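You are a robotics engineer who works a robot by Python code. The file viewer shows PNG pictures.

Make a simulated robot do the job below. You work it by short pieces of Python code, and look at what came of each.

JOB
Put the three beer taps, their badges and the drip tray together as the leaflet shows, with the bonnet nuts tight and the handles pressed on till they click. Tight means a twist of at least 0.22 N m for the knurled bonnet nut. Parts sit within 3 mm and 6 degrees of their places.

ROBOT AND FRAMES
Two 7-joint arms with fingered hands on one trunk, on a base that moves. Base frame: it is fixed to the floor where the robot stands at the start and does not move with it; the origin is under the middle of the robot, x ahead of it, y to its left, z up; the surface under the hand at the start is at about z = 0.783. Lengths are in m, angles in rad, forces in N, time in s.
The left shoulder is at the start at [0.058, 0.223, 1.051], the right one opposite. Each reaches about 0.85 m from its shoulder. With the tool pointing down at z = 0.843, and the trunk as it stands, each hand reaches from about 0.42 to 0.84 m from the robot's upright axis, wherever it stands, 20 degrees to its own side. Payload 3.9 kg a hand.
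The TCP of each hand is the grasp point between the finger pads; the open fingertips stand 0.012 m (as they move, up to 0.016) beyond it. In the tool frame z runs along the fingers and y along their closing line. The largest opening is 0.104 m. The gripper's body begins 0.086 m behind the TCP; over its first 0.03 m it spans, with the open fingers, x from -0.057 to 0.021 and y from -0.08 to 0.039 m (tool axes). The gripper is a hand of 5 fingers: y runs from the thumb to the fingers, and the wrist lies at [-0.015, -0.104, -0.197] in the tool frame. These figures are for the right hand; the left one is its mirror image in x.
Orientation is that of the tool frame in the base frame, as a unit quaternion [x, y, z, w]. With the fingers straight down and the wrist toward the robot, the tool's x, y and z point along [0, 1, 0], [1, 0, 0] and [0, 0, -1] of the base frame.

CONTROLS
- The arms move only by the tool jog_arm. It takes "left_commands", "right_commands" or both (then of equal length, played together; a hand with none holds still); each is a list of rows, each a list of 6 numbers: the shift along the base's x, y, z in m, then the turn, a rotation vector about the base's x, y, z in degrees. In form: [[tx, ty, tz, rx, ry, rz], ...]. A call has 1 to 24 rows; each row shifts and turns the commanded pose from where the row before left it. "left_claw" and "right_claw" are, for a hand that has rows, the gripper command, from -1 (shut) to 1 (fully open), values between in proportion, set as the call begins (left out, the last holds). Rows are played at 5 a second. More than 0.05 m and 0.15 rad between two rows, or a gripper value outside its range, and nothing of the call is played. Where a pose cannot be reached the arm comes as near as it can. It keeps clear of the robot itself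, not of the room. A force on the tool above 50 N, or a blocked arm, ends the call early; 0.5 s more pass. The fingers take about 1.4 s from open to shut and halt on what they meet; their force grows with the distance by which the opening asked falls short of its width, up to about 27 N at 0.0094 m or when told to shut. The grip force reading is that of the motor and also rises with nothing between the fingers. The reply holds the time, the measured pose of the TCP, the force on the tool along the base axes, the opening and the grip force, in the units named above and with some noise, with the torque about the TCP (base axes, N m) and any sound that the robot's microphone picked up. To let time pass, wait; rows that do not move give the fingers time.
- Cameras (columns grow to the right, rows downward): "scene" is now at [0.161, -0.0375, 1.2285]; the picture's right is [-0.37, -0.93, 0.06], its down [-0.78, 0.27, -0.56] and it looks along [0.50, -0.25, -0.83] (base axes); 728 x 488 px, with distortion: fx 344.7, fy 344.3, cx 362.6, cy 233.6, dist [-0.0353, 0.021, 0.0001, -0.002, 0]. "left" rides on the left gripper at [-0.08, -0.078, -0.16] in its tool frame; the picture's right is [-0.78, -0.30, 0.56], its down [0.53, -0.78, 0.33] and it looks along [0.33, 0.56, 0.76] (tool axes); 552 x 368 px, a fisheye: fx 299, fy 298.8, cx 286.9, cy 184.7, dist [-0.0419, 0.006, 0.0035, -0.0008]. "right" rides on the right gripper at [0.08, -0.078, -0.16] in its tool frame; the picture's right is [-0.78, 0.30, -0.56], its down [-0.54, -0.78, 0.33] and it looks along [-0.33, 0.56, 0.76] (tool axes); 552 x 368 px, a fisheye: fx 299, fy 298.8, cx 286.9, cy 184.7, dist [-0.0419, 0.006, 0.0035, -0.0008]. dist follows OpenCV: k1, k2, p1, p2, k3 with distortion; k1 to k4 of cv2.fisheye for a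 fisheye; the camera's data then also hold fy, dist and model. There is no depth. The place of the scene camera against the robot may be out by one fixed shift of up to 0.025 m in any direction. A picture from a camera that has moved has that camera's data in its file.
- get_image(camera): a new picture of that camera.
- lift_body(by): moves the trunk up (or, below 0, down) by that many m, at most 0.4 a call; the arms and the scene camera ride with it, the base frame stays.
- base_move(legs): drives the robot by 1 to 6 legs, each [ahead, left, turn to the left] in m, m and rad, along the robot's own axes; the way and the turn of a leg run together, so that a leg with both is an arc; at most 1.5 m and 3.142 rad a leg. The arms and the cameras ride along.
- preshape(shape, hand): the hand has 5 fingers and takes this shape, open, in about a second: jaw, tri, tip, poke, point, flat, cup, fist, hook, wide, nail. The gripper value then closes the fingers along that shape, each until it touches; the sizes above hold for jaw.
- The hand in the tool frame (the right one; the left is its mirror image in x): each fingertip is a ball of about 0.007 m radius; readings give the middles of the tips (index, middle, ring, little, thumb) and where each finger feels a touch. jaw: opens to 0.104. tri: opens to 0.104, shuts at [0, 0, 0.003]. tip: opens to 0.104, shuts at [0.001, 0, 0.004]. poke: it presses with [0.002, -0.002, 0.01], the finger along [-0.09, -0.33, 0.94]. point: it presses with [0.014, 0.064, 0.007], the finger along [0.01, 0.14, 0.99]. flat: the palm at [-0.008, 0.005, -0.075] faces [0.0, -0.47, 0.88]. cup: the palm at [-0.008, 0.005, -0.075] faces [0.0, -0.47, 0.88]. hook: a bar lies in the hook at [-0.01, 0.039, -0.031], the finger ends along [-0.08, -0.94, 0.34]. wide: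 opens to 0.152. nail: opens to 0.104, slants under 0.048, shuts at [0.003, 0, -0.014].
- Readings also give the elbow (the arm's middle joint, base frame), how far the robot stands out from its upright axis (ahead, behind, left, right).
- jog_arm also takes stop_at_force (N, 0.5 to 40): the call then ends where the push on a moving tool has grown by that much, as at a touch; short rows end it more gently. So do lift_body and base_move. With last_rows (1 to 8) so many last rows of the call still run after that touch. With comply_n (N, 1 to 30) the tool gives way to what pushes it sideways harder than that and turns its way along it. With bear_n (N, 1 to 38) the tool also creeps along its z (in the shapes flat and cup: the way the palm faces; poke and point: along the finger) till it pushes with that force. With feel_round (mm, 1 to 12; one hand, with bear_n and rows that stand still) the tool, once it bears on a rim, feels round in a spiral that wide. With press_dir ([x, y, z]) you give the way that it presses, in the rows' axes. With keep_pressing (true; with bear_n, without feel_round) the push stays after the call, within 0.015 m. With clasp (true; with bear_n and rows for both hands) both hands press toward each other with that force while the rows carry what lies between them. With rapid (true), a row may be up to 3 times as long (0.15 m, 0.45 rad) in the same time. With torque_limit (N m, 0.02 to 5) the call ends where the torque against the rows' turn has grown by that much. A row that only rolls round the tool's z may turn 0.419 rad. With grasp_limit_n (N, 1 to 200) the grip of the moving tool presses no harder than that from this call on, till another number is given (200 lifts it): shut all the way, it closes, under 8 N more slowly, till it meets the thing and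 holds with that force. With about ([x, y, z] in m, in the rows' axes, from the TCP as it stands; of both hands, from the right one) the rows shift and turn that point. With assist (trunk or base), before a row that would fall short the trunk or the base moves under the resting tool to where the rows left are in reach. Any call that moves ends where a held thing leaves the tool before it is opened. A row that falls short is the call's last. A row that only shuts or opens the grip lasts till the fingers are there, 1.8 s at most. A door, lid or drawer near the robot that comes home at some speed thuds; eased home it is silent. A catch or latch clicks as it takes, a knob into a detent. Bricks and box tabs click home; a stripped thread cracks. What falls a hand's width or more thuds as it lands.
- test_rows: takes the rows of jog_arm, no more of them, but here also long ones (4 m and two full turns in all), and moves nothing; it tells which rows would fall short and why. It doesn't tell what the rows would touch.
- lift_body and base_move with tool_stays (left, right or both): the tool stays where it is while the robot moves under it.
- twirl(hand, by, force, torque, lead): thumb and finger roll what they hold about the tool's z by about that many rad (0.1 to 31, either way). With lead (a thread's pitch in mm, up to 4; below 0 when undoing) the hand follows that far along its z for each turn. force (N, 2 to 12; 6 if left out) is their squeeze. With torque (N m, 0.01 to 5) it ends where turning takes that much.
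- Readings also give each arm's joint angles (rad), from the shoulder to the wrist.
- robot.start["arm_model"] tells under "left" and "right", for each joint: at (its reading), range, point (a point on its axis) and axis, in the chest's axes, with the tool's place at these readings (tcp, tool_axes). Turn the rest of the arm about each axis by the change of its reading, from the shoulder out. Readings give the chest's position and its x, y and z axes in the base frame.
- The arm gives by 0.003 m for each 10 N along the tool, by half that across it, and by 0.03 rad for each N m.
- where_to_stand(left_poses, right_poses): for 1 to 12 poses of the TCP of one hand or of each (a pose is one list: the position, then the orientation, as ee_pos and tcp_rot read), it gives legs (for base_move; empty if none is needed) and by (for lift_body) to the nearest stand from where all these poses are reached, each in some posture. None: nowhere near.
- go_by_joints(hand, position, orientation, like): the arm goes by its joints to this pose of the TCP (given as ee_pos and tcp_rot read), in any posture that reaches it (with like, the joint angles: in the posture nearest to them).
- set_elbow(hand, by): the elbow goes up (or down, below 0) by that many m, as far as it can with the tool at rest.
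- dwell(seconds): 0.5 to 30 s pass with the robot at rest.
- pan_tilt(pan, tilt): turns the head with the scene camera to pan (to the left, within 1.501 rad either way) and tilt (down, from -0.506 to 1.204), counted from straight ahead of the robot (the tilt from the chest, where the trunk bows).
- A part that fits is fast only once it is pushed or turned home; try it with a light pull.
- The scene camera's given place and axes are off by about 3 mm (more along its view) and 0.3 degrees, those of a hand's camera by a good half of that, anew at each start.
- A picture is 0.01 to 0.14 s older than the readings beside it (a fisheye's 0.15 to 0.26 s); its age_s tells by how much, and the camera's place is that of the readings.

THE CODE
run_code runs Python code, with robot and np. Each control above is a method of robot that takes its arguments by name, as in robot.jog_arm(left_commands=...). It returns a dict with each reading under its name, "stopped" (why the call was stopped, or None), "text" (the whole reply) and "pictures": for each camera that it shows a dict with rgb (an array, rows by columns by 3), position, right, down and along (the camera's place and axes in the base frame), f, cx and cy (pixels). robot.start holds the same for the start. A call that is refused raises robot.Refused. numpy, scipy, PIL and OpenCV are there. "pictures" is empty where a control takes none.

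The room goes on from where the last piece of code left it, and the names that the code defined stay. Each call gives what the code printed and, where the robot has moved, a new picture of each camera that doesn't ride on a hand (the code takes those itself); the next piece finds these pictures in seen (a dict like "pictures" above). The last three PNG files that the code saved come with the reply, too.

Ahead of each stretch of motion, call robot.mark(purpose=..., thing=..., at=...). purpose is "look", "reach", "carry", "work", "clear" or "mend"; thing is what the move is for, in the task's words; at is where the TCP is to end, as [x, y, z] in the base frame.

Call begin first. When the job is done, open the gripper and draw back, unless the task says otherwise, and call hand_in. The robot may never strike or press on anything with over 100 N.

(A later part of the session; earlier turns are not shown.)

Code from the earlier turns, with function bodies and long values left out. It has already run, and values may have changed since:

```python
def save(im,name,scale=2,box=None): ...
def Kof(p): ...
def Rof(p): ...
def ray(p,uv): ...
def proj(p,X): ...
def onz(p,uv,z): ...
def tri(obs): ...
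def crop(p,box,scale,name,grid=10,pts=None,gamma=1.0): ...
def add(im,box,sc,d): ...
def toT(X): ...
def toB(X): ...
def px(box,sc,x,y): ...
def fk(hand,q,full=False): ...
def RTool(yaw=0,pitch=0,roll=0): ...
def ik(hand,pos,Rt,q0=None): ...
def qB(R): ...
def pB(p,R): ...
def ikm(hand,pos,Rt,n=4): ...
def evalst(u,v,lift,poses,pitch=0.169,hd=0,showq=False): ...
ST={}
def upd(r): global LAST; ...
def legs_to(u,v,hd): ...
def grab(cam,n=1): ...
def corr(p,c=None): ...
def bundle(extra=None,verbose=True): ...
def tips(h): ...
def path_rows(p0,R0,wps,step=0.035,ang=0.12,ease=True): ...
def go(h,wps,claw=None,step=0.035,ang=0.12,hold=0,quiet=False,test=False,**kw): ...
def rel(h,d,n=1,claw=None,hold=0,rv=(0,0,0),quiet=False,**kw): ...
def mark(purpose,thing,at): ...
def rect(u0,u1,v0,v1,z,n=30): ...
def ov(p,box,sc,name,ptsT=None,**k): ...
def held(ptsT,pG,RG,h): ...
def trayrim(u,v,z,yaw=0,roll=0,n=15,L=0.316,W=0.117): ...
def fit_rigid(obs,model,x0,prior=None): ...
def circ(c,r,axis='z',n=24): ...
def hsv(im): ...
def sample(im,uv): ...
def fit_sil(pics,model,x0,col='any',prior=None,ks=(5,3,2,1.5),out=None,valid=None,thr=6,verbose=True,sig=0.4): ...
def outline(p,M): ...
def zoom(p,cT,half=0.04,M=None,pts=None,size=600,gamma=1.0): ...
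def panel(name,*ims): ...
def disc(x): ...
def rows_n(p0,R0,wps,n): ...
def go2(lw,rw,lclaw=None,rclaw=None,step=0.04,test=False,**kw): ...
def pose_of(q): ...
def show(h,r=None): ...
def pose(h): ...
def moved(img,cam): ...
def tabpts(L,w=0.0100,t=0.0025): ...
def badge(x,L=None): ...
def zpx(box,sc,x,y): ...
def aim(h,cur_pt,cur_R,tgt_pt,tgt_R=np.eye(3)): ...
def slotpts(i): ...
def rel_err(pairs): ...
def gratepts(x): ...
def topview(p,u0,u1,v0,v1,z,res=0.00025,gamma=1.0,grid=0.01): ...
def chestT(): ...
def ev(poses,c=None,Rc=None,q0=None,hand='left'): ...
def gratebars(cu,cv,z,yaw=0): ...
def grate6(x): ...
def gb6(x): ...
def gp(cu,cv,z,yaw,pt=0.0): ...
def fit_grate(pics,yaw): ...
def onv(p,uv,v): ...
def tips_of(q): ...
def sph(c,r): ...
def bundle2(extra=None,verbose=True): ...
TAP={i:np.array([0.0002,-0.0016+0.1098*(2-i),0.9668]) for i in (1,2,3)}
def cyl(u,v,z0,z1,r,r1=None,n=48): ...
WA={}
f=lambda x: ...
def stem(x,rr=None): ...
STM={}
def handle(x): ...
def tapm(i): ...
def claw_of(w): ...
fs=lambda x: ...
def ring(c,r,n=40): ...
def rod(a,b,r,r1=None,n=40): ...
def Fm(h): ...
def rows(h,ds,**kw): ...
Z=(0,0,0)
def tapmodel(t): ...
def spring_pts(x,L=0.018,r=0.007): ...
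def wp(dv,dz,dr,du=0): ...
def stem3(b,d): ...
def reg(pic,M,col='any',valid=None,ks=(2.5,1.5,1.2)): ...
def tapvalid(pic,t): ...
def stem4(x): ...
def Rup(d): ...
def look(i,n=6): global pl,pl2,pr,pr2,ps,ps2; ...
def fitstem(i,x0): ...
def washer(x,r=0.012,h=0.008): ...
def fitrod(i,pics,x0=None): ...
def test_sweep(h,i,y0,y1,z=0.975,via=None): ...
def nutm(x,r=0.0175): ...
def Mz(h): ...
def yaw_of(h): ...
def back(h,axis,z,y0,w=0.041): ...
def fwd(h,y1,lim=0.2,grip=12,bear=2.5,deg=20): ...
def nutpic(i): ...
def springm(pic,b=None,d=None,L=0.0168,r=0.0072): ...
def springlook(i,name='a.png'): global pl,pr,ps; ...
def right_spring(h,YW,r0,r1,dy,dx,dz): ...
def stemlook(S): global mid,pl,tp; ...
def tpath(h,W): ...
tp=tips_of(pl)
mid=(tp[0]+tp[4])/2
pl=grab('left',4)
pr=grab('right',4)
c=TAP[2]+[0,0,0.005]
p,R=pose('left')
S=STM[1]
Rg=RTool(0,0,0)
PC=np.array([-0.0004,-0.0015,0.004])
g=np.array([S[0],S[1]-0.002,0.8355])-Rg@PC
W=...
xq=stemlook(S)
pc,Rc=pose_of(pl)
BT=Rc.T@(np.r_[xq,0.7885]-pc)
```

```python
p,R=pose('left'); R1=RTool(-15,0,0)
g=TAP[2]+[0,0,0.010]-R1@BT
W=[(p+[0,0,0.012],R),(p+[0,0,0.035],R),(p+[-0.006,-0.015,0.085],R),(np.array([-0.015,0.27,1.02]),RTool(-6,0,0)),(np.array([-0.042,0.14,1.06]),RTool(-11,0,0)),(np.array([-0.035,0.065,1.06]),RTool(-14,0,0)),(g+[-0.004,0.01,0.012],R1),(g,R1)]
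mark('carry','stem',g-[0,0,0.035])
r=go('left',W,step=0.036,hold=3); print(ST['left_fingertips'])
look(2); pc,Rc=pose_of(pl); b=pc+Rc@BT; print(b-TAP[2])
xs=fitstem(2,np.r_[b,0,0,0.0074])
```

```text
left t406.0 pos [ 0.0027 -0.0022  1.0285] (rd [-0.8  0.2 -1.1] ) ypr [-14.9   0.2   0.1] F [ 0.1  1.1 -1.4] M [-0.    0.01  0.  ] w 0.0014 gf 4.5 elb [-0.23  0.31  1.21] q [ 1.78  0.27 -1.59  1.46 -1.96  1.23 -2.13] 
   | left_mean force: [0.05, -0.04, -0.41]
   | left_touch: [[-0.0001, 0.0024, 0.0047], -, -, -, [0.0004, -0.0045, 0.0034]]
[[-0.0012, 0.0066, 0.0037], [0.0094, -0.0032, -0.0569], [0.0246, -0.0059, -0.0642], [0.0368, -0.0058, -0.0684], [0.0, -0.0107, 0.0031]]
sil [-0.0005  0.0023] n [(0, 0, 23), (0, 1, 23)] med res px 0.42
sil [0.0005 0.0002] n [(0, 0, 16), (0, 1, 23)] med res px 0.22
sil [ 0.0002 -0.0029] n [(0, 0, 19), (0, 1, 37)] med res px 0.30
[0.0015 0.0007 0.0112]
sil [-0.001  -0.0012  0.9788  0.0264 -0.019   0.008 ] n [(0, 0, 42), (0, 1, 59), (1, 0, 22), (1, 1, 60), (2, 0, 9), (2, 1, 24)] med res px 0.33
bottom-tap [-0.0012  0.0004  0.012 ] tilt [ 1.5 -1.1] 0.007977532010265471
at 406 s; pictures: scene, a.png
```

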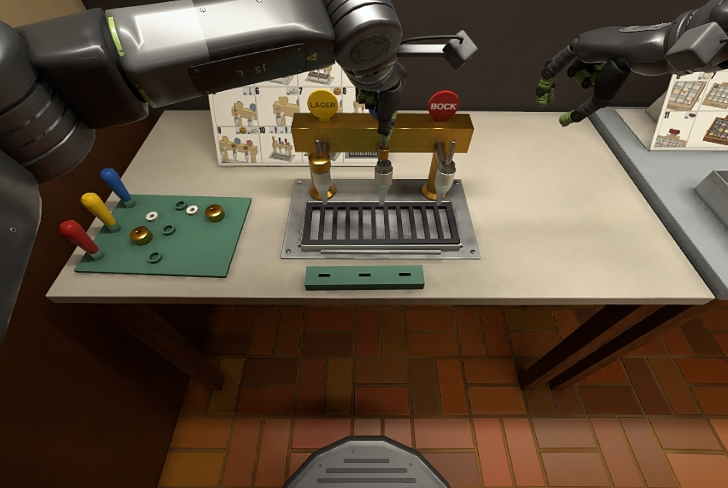

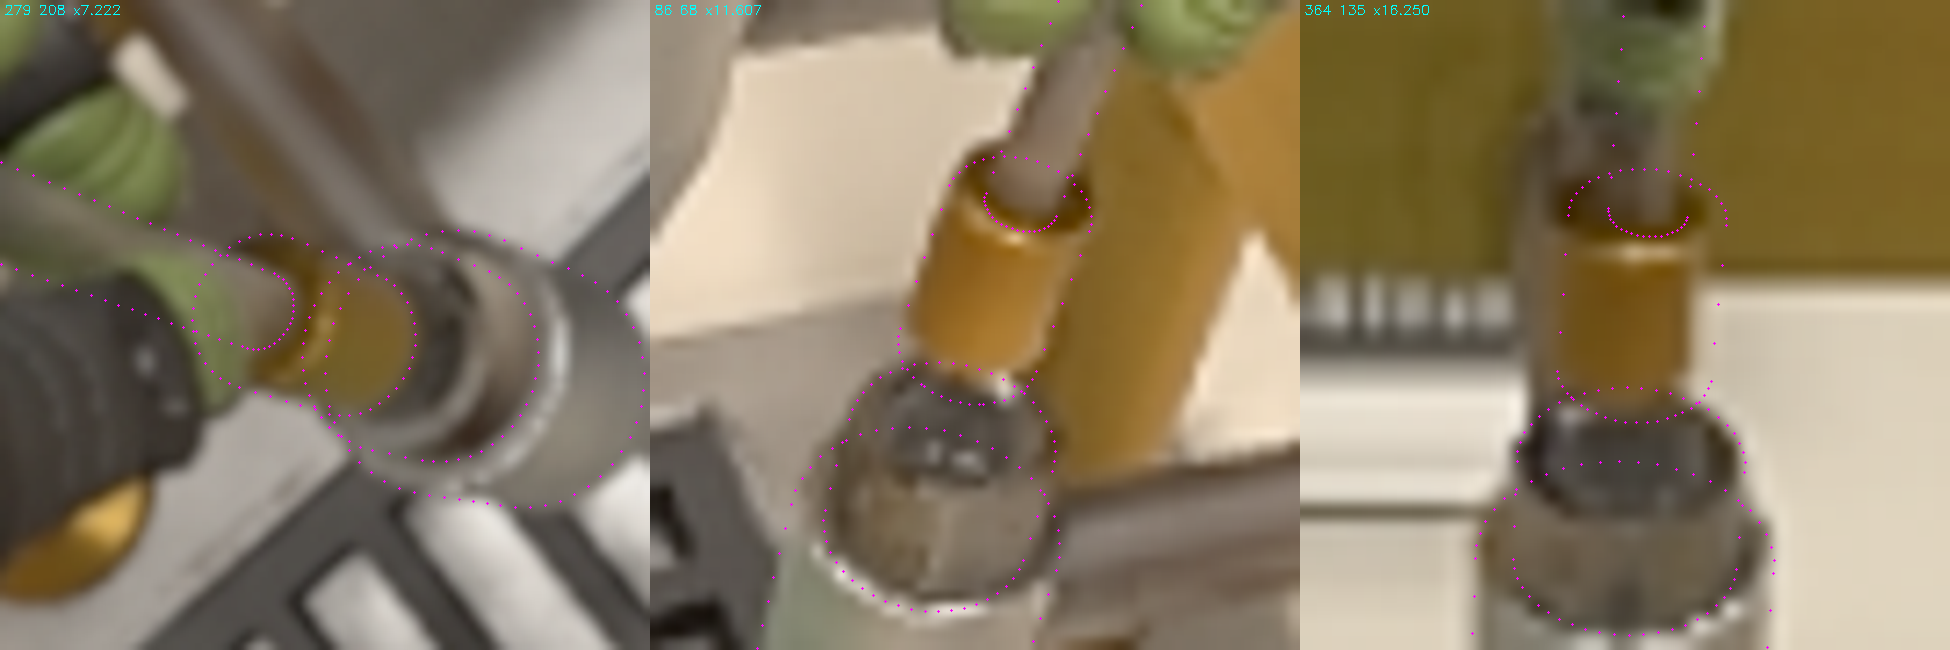

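```python
r=rows('left',[(0.0008,-0.0011,-0.005),(0,0,-0.0045),Z,Z])
look(2); xs=fitstem(2,np.r_[TAP[2]+[0,0,0.003],0.02,-0.01,0.0074])
```

```text
left t406.8 pos [ 0.0038 -0.0039  1.0194] (rd [-0.3  0.2 -0.8] ) ypr [-14.9   0.2   0. ] F [ 0.3 -0.4 -0.5] M [-0.01  0.02  0.02] w 0.0014 gf 5.2 elb [-0.23  0.31  1.21] q [ 1.77  0.27 -1.6   1.46 -1.97  1.22 -2.12] 
   | left_mean force: [0.15, 0.07, -0.42]
   | left_touch: [[0.0004, 0.0029, 0.004], -, -, -, [0.0003, -0.0047, 0.0035]]
   Fm(T) [ 0.11  0.12 -0.42]
sil [-0.0003  0.0005] n [(0, 0, 15), (0, 1, 25)] med res px 0.21
sil [ 0.0004 -0.0006] n [(0, 0, 13), (0, 1, 24)] med res px 0.27
sil [0.0005 0.0001] n [(0, 0, 17), (0, 1, 35)] med res px 0.37
sil [ 0.003  -0.0004  0.9686 -0.0204 -0.0441  0.0088] n [(0, 0, 21), (0, 1, 52), (1, 0, 18), (1, 1, 50), (2, 0, 18), (2, 1, 19)] med res px 0.45
bottom-tap [0.0028 0.0012 0.0018] tilt [-1.2 -2.5] 0.00876503512188598
at 407 s; pictures: scene, a.png
```

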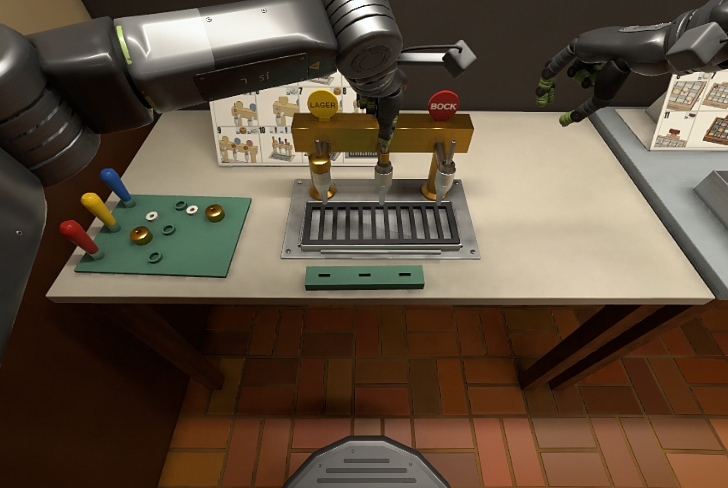

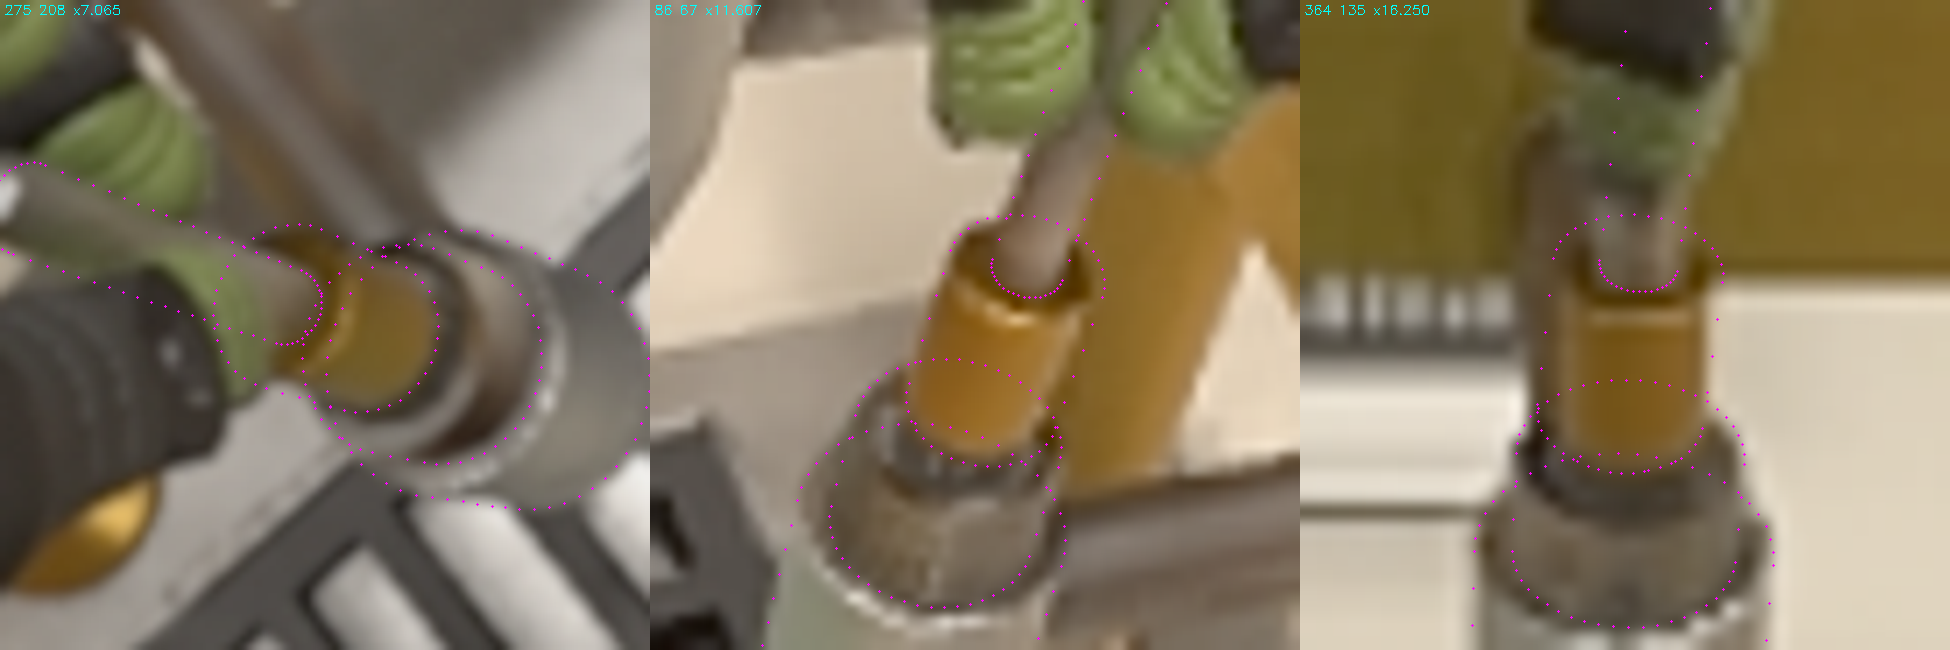

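```python
r=rows('left',[(-0.0013,0.0002,-0.0005),(0,0,-0.002),(0,0,-0.002),(0,0,-0.003)]+[(0,0,-0.005)]*4+[(0,0,-0.002),Z,Z],stop_at_force=2.5)
pl=grab('left',4); pr=grab('right',4); ps=grab('scene',4); c=TAP[2]+[0,0,0.015]
panel('a.png',zoom(pl,c,0.04,size=650,gamma=0.7),zoom(pr,c,0.04,size=650,gamma=0.7),zoom(ps,c,0.04,size=650,gamma=0.7))
```

```text
left t409.3 pos [ 0.0006 -0.0037  0.9922] (rd [-0.8  0.1 -0.7] ) ypr [-14.9   0.1   0.1] F [0.3 0.7 0.9] M [-0.01  0.03 -0.03] w 0.0015 gf 5.5 elb [-0.22  0.31  1.2 ] q [ 1.73  0.27 -1.63  1.48 -2.02  1.19 -2.09] STOP: stopped in row 10 (left hand): the force on the tool changed by as much as was asked; the commanded pose now lies on the row's line, as far along as the tool got
   | left_touch: [[-0.0006, 0.0025, 0.0039], -, -, -, [-0.0006, -0.0059, 0.0039]]
   | stopped in row 10 (left hand): the force on the tool changed by as much as was asked; the commanded pose now lies on the row's line, as far along as the tool got
   Fm(T) [0.27 0.66 0.9 ]
at 409 s; pictures: scene, a.png
```

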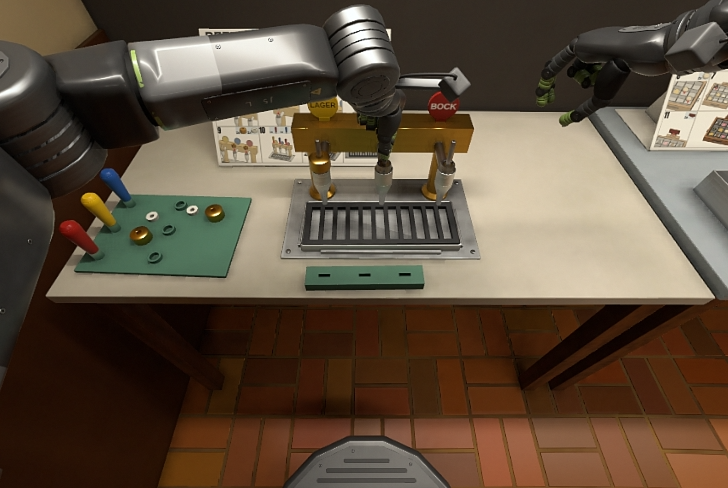

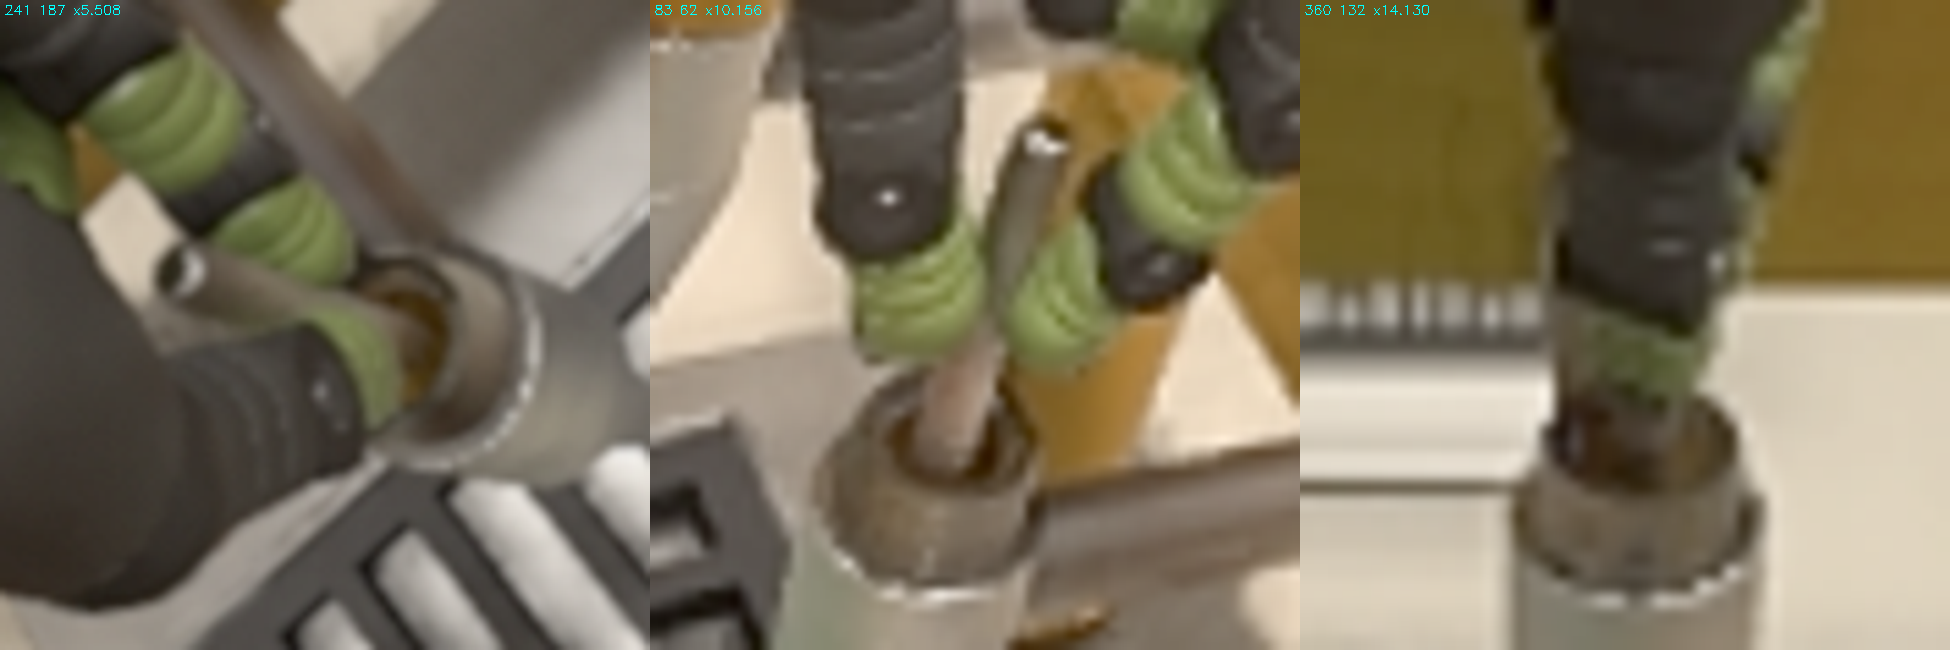

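```python
p,R=pose('left'); Wc=WA['B']; Rg=RTool(0,0,-12); PCN=np.array([-0.002,-0.0012,-0.015])
g=np.array([Wc[0],Wc[1],0.7885+0.016])-Rg@PCN
mark('clear','stem',p+[0,0.006,0.04])
r=rows('left',[Z,Z,Z],claw=claw_of(0.022))
mark('reach','white washer',g-[0,0,0.008])
W=[(p+[0,0.003,0.035],R),(np.array([-0.005,0.05,1.05]),RTool(-13,0,-2)),(np.array([0.0,0.15,1.05]),RTool(-9,0,-5)),(np.array([0.035,0.35,0.94]),RTool(-2,0,-10)),(g+[0,-0.003,0.065],Rg)]
go('left',W+[(g-[0,0,0.01],Rg)],test=True)
r=go('left',W,step=0.042)
r=upd(robot.preshape(shape='nail',hand='left'))
r=go('left',[(g+[0,-0.001,0.04],Rg),(g,Rg)],claw=claw_of(0.034),step=0.011,hold=2); print(ST['left_fingertips'])
def washlook(w0):
    global pl,tp,mid
    pl=grab('left',5); tp=tips_of(pl); mid=(tp[0]+tp[4])/2; print(pose_of(pl)[0],tp[[0,4]].round(4),mid)
    x=fit_sil([pl],lambda x:[cyl(x[0],x[1],0.7885,0.7966,x[2])],[w0[0],w0[1],0.012],col='notmat',out='mat')
    cs=np.array([x[0],x[1],0.80])
    panel('a.png',zoom(pl,cs,0.05,size=650,gamma=0.8,M=[cyl(x[0],x[1],0.7885,0.7966,x[2])],pts=np.linspace(tp[0],tp[4],12)),zoom(grab('scene',3),cs+[0,0.01,0.02],0.08,size=650,gamma=0.7),zoom(grab('right',3),cs+[0,0,0.02],0.06,size=650,gamma=0.7))
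    print('washer - mid',x[:2]-mid[:2]); return x
xw=washlook(Wc)
pr=grab('right',8); ps=grab('scene',8); RT_={}; ims=[]
for i in (2,3):
    t=TAP[i]; pr2=reg(pr,tapmodel(t),valid=tapvalid(pr,t)); ps2=reg(ps,tapmodel(t),valid=tapvalid(ps,t))
    RT_[i],Mr=fitrod(i,[pr2,ps2]); ims+=[zoom(q,t+[0,0,0.025],0.04,size=480,gamma=0.7,M=Mr+tapmodel(t)) for q in (pr2,ps2)]
panel('b.png',*ims)
```

```text
left t411.2 pos [ 0.0005 -0.0036  0.992 ] (rd [-0.8  0.2 -0.7] ) ypr [-14.9   0.1   0.1] F [0.1 0.1 0.8] M [-0.01  0.02  0.  ] w 0.0198 gf 0.1 elb [-0.22  0.31  1.2 ] q [ 1.73  0.27 -1.63  1.48 -2.02  1.19 -2.08] 
   | left_mean force: [-0.01, -0.09, 0.37]
   Fm(T) [ 0.03 -0.09  0.37]
19 every row is in reach
left fingertips at the last pose, as now bent (base frame): [[0.636, 0.036, 0.774], [0.622, 0.063, 0.824], [0.626, 0.08, 0.828], [0.63, 0.093, 0.831], [0.601, 0.051, 0.776]]
left t415.2 pos [0.0483 0.4041 0.855 ] (rd [-0.7 -0.  -1.1] ) ypr [  0.   -0.1 -12. ] F [-0.6 -0.1  1.4] M [ 0.04  0.01 -0.04] w 0.0198 gf 0.0 elb [-0.35  0.5   1.11] q [ 1.35  0.96 -1.51  1.18 -1.6   0.69 -2.89] 
left t418.3 pos [0.047  0.4064 0.7891] (rd [ 0.3 -0.4 -0.4] ) ypr [  0.1  -0.1 -12.1] F [ 0.2 -0.6 -0.5] M [0.   0.   0.02] w 0.0332 gf 0.1 elb [-0.34  0.49  1.08] q [ 1.22  0.9  -1.5   1.06 -1.55  0.57 -2.99] 
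   | left_mean force: [-0.25, -0.11, -0.01]
[[-0.002, 0.0226, -0.014], [0.0088, -0.0042, -0.0484], [0.0247, -0.0076, -0.0555], [0.0365, -0.0078, -0.0629], [-0.0009, -0.026, -0.0146]]
[0.0468 0.4068 0.7895] [[0.0694 0.4078 0.8036]
 [0.0208 0.409  0.804 ]] [0.0451 0.4084 0.8038]
sil [0.0457 0.4091 0.0119] n [(0, 0, 88)] med res px 0.14
washer - mid [0.0007 0.0007]
sil [-0.0005  0.0004] n [(0, 0, 22), (0, 1, 25)] med res px 0.20
sil [ 0.0002 -0.0001] n [(0, 0, 16), (0, 1, 22)] med res px 0.14
sil [-0.0006 -0.0018  0.     -0.0006  1.0109] n [(0, 0, 53), (1, 0, 30)] med res px 0.17
rod top - tap [-0.0002  0.001   0.0441]
sil [-0.0008  0.0007] n [(0, 0, 10), (0, 1, 23)] med res px 0.23
sil [0.0003 0.    ] n [(0, 0, 16), (0, 1, 24)] med res px 0.22
sil [-0.0012 -0.1124  0.0004 -0.111   1.0085] n [(0, 0, 50), (1, 0, 36)] med res px 0.24
rod top - tap [0.0002 0.0004 0.0417]
at 418 s; pictures: scene, a.png, b.png
```

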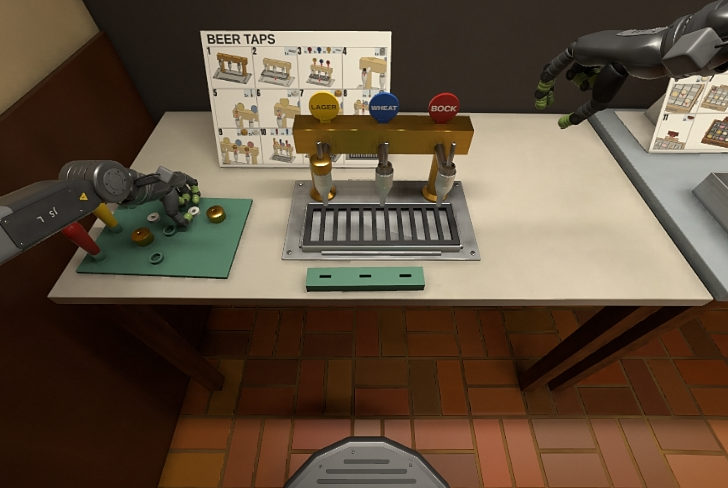

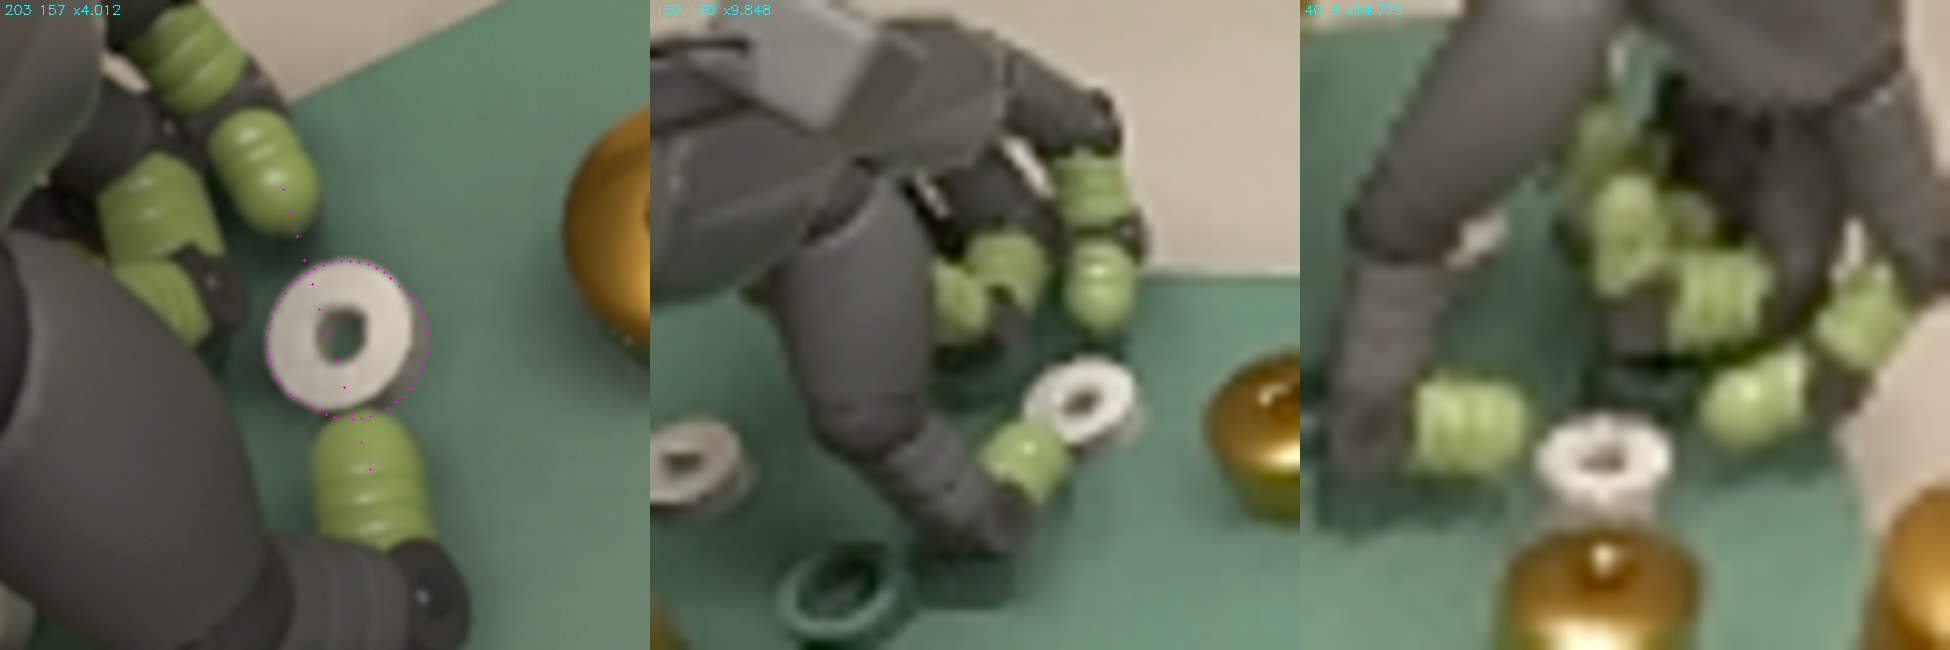

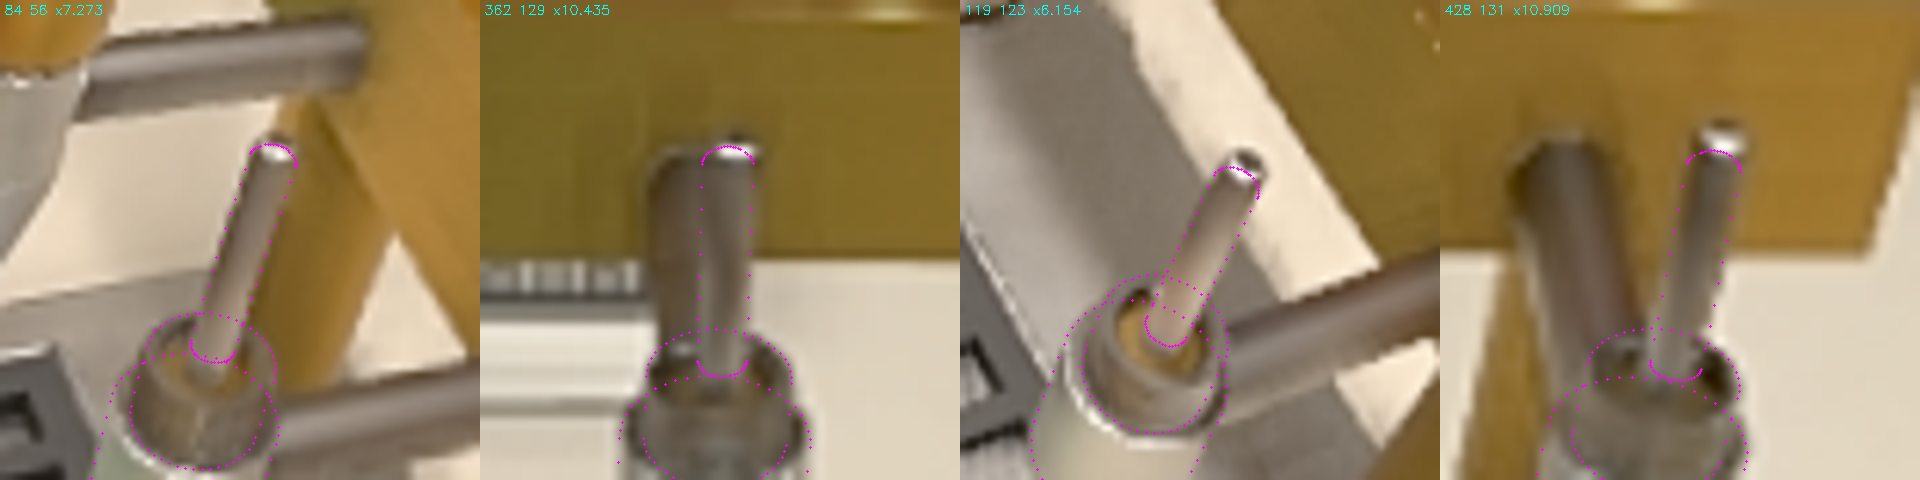

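```python
r=rows('left',[(0.0007,0.0008,-0.005,0,0,4)]+[Z]*5,bear_n=3,press_dir=[0,0,-1]); print(ST['left_fingertips'],tips('left')[[0,4]].round(4))
pl=grab('left',3); print(tips_of(pl)[[0,4]].round(4)); cs=np.r_[xw[:2],0.797]
A=zoom(pl,cs,0.04,size=650,gamma=0.8)
if Fm('left')[2]>1.5 and tips('left')[[0,4],2].mean()<0.7995:
    r=rows('left',[Z]*7,claw=-1,grasp_limit_n=6,bear_n=3,press_dir=[0,0,-1]); print(ST['left_fingertips'],tips('left')[[0,4]].round(4))
    B=zoom(grab('left',3),cs,0.04,size=650,gamma=0.8)
    mark('carry','white washer',TAP[3]+[0,0,-0.005])
    r=rows('left',[(0,0,0.005),(0,0,0.008),(0,0,0.008),Z,Z]); print(ST['left_fingertips'])
    pl=grab('left',5); tp=tips_of(pl); mid=(tp[0]+tp[4])/2; print(pose_of(pl)[0],tp[[0,4]].round(4),mid)
    x0=np.r_[mid+[0,0,0],0,0]
    panel('a.png',A,B,zoom(pl,mid,0.035,size=650,gamma=0.8,pts=washer(x0)[0]))
    panel('b.png',zoom(grab('right',5),mid,0.035,size=650,gamma=0.8,pts=washer(x0)[0]),zoom(grab('scene',5),mid,0.035,size=650,gamma=0.8,pts=washer(x0)[0]))
else: panel('a.png',A)
```

```text
left t419.7 pos [0.0487 0.4069 0.7821] (rd [ 0.  -0.1 -0.3] ) ypr [  4.2   0.2 -12.2] F [-0.8  0.9  5. ] M [0.03 0.08 0.  ] w 0.0339 gf 0.1 elb [-0.34  0.49  1.08] q [ 1.22  0.9  -1.53  1.07 -1.64  0.54 -2.83] 
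   | left_mean force: [0.33, 0.22, 2.3]
   | left_touch: [[0.0032, 0.0182, -0.0078], -, -, -, [0.0034, -0.0274, -0.0078]]
   Fm(T) [0.22 0.33 2.3 ]
[[-0.0021, 0.0236, -0.0147], [0.0088, -0.0048, -0.0468], [0.0247, -0.0069, -0.0551], [0.0354, -0.0079, -0.0618], [-0.0009, -0.026, -0.0146]] [[0.0721 0.4097 0.797 ]
 [0.0226 0.4072 0.7965]]
[[0.0721 0.4098 0.7973]
 [0.0225 0.4074 0.7968]]
left t421.7 pos [0.0479 0.4062 0.7815] (rd [ 0.5  0.8 -1.3] ) ypr [  4.1   0.2 -12.2] F [-0.3  0.6  2. ] M [0.01 0.06 0.01] w 0.0181 gf 6.0 elb [-0.34  0.49  1.08] q [ 1.22  0.9  -1.53  1.08 -1.65  0.54 -2.82] 
   | left_mean force: [-0.53, 0.48, 3.23]
   | left_touch: [[-0.0016, 0.0105, -0.012], -, -, -, [-0.0014, -0.0148, -0.013]]
   Fm(T) [-0.68  0.24  3.23]
[[-0.0032, 0.016, -0.0134], [0.0084, -0.004, -0.0558], [0.0253, -0.0057, -0.0633], [0.0357, -0.0071, -0.0693], [-0.0025, -0.0191, -0.0149]] [[0.0638 0.407  0.7954]
 [0.0287 0.4055 0.7966]]
left t422.8 pos [0.047  0.4065 0.8021] (rd [ 0.8  0.4 -0.7] ) ypr [  4.2   0.2 -12.1] F [-0.7  0.2  0.5] M [-0.01 -0.   -0.02] w 0.0181 gf 2.3 elb [-0.35  0.5   1.09] q [ 1.25  0.93 -1.53  1.13 -1.67  0.57 -2.79] 
   | left_mean force: [-0.12, -0.25, 0.7]
   | left_touch: [[-0.0038, 0.0105, -0.0133], -, -, -, [-0.0026, -0.013, -0.0144]]
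   Fm(T) [-0.01 -0.28  0.7 ]
[[-0.0028, 0.0162, -0.0131], [0.0089, -0.0032, -0.0544], [0.0248, -0.0047, -0.0617], [0.0376, -0.0069, -0.068], [-0.0025, -0.0187, -0.0151]]
[0.0462 0.4061 0.8028] [[0.0623 0.4073 0.8162]
 [0.0274 0.4055 0.818 ]] [0.0448 0.4064 0.8171]
at 423 s; pictures: scene, a.png, b.png
```

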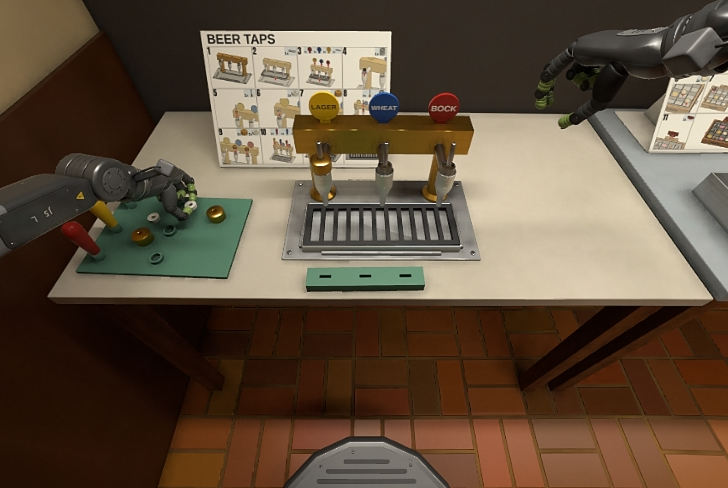

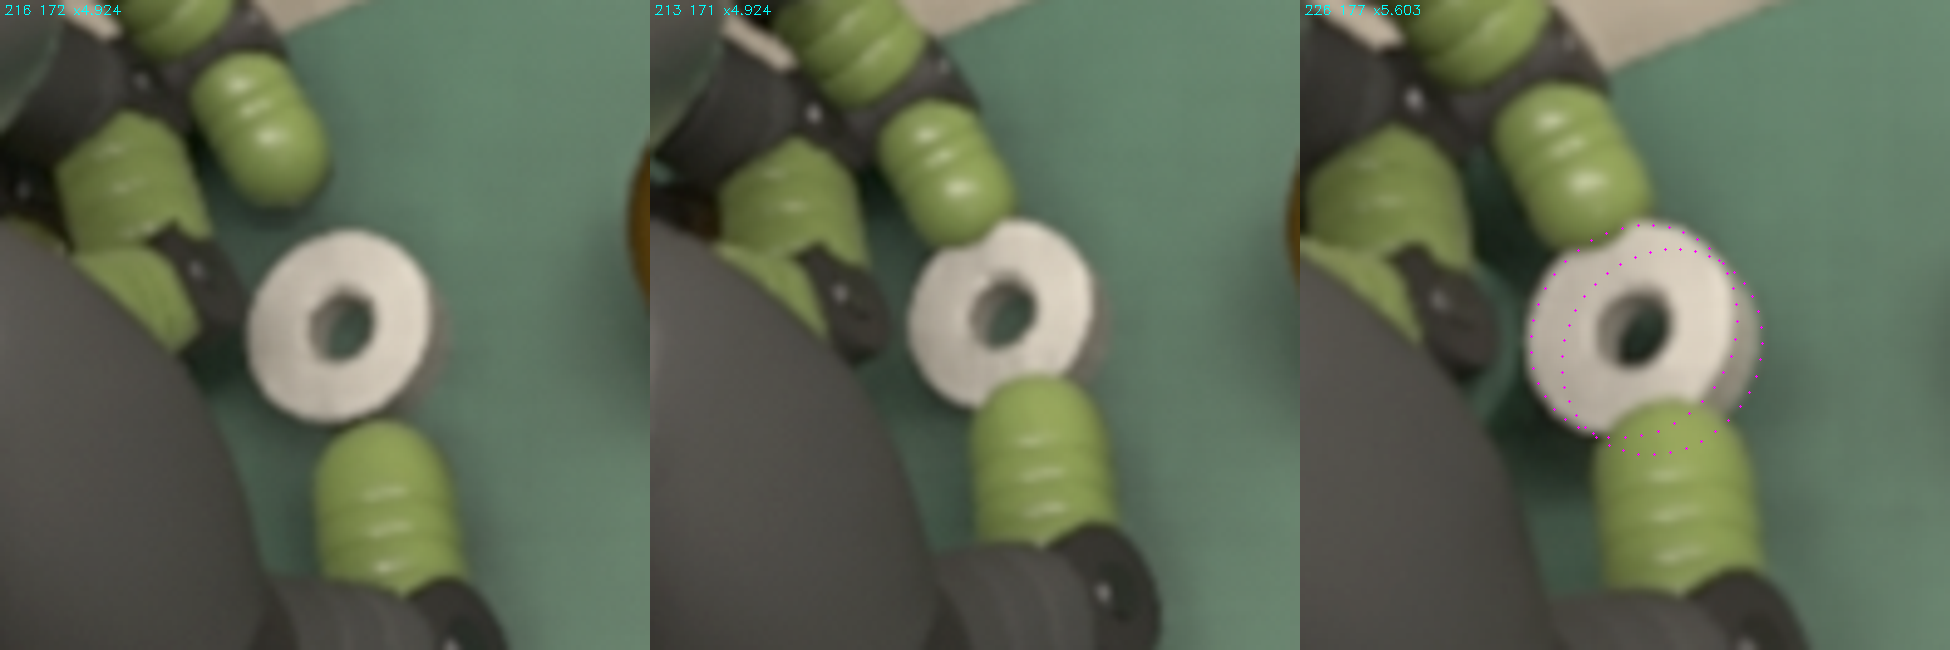

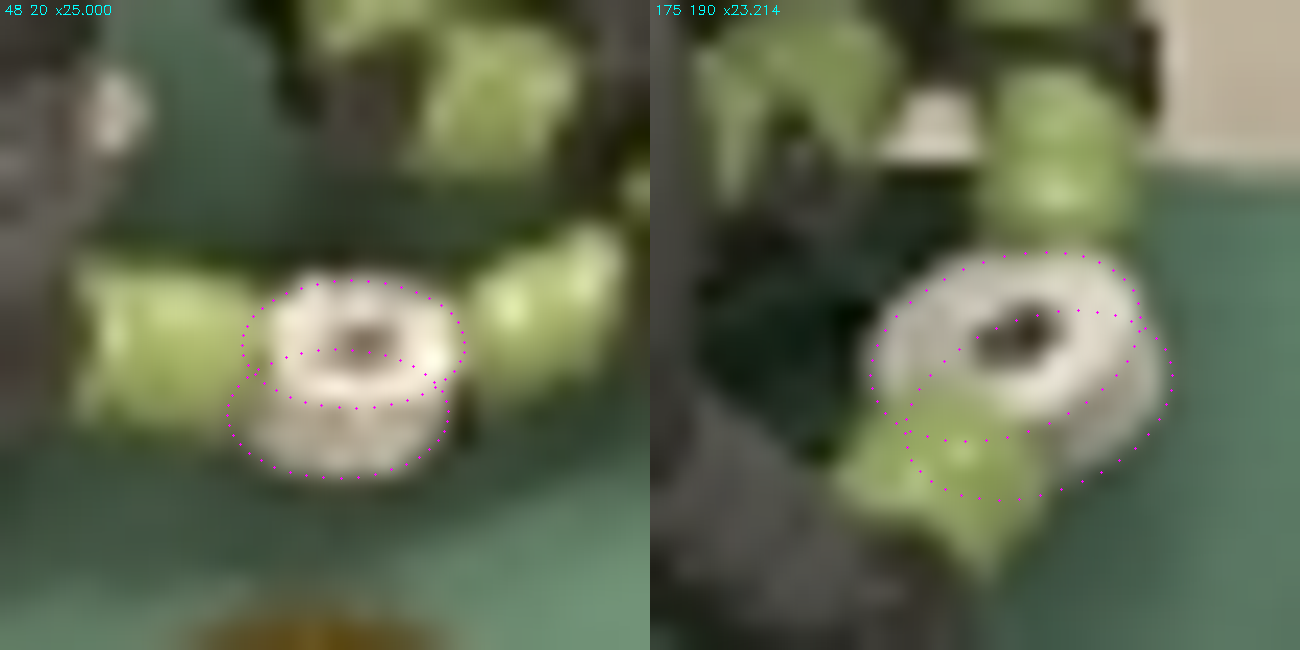

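```python
import inspect
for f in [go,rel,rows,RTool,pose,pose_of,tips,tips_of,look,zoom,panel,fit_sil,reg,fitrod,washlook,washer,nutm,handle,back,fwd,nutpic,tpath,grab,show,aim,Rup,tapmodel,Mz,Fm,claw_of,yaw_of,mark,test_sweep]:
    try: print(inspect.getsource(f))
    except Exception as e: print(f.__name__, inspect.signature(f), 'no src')
show()
```

```text
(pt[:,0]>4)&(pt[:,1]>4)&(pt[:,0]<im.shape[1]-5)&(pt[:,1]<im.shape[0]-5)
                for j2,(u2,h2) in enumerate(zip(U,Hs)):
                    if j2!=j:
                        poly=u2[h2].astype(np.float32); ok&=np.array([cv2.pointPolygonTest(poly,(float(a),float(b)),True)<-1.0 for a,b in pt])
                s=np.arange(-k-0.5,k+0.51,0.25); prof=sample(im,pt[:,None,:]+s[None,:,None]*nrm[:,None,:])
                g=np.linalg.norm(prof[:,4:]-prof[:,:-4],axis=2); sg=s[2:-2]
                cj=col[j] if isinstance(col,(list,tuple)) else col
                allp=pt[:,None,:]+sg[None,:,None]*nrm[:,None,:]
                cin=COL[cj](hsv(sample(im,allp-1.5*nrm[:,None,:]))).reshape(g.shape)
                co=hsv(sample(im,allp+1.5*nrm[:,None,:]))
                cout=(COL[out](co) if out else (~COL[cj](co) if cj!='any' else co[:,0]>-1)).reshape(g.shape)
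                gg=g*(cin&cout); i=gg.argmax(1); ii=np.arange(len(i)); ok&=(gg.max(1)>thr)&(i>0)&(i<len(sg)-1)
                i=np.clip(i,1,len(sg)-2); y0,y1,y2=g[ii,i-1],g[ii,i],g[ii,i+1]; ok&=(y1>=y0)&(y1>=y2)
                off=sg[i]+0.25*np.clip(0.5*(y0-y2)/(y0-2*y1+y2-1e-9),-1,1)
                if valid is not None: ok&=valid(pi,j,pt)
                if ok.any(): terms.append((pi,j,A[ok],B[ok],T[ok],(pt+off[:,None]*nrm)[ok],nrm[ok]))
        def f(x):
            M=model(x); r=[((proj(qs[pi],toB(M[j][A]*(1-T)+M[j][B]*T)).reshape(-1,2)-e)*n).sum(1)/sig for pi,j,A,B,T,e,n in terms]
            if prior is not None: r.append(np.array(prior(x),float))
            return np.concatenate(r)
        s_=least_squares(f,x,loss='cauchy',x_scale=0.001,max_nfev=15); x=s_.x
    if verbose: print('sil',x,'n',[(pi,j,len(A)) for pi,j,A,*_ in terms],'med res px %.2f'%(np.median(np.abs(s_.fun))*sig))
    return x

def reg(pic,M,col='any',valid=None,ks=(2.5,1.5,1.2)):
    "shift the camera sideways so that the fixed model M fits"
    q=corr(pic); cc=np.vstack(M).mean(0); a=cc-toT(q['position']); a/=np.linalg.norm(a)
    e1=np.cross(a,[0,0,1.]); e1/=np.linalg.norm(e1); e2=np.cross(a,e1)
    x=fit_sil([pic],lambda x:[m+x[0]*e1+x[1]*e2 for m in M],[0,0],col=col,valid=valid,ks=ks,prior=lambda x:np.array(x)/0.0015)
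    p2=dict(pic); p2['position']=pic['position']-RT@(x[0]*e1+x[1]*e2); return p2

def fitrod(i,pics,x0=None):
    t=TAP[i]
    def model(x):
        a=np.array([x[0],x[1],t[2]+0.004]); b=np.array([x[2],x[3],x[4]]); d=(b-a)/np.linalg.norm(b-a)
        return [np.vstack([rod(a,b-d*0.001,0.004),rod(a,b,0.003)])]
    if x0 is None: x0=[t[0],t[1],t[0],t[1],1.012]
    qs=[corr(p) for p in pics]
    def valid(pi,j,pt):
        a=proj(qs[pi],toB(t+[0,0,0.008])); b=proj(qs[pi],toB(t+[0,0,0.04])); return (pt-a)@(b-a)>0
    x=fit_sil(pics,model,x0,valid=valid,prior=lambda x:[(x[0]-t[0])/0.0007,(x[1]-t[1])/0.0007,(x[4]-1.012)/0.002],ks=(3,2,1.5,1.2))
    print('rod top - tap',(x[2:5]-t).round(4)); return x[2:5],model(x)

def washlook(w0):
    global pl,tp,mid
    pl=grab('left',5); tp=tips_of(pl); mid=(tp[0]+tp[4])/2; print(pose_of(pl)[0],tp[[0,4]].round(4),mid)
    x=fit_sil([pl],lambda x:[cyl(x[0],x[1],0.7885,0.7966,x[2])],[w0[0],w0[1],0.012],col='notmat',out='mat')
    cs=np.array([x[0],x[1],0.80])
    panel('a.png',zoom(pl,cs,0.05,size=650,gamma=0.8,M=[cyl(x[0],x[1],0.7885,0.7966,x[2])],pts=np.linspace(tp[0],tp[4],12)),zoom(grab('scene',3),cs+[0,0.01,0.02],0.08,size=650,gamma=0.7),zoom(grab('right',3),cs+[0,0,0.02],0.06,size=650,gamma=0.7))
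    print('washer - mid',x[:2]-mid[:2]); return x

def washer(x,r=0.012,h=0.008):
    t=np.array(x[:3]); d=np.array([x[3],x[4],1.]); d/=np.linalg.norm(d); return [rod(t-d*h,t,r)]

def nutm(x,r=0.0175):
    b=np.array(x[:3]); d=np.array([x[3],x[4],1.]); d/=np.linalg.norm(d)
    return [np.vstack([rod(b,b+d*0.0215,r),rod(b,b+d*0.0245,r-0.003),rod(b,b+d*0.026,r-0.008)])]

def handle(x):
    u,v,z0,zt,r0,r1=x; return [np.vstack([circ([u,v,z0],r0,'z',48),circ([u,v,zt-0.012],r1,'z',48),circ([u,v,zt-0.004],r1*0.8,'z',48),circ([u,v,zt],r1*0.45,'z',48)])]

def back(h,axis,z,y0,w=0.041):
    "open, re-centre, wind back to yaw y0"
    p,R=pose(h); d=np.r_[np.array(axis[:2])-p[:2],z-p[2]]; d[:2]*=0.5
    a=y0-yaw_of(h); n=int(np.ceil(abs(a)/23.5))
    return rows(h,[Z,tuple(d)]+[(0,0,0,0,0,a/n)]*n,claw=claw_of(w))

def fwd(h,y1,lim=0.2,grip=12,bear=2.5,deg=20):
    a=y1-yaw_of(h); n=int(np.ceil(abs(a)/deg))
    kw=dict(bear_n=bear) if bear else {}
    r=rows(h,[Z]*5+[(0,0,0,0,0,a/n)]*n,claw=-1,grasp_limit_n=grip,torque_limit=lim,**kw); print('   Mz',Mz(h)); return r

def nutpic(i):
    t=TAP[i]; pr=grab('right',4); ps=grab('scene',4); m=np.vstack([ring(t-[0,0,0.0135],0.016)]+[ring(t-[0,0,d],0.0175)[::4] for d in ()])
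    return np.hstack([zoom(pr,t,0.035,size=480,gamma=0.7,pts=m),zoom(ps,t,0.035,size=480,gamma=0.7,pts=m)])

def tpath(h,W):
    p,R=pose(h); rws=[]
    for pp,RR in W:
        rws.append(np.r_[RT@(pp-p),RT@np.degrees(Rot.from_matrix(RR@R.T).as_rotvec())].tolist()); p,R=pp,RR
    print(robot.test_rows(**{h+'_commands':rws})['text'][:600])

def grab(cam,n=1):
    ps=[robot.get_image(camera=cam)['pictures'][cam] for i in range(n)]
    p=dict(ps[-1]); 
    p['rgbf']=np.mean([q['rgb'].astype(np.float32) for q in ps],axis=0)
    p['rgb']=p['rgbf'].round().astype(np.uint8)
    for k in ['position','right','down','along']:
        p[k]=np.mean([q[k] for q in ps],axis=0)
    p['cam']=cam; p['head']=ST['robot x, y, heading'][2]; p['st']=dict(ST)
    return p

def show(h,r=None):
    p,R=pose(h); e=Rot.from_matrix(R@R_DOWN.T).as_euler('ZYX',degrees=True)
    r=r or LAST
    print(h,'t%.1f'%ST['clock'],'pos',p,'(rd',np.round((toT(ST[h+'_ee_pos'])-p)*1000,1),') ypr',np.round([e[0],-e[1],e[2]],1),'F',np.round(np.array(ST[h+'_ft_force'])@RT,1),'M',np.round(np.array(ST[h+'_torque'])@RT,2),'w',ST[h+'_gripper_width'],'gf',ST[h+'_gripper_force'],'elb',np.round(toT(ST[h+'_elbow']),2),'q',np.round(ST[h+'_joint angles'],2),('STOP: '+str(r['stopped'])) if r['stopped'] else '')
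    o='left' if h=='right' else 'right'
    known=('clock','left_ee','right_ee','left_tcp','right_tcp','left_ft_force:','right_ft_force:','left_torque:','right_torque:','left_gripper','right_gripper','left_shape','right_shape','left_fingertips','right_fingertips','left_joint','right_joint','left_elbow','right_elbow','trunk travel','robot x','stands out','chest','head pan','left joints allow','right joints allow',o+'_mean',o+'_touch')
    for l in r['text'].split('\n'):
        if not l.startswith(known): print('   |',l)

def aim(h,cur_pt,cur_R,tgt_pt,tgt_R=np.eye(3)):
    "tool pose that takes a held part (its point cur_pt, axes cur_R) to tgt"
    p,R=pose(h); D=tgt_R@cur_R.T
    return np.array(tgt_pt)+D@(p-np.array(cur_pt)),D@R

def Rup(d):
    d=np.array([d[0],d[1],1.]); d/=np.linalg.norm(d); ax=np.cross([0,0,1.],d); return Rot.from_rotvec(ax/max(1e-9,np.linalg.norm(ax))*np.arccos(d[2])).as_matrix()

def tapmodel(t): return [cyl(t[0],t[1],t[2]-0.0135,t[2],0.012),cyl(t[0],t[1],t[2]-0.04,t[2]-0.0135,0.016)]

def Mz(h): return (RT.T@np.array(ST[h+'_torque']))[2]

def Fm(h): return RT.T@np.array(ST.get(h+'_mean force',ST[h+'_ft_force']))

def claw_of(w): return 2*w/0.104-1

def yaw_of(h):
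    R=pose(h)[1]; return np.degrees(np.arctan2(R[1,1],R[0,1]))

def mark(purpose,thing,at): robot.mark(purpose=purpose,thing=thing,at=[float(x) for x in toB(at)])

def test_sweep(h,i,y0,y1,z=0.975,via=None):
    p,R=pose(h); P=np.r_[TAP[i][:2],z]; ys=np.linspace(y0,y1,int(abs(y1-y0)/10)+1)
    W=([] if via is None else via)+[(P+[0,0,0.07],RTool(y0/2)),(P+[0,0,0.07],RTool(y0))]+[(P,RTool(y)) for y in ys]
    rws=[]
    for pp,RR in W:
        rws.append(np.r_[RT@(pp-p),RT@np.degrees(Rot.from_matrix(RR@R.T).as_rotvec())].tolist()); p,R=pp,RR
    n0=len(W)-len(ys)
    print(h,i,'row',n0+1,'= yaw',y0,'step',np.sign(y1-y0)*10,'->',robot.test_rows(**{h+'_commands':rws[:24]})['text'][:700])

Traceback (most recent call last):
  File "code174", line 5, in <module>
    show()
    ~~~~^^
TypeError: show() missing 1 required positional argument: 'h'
at 423 s; pictures: none, as the robot has not moved
```

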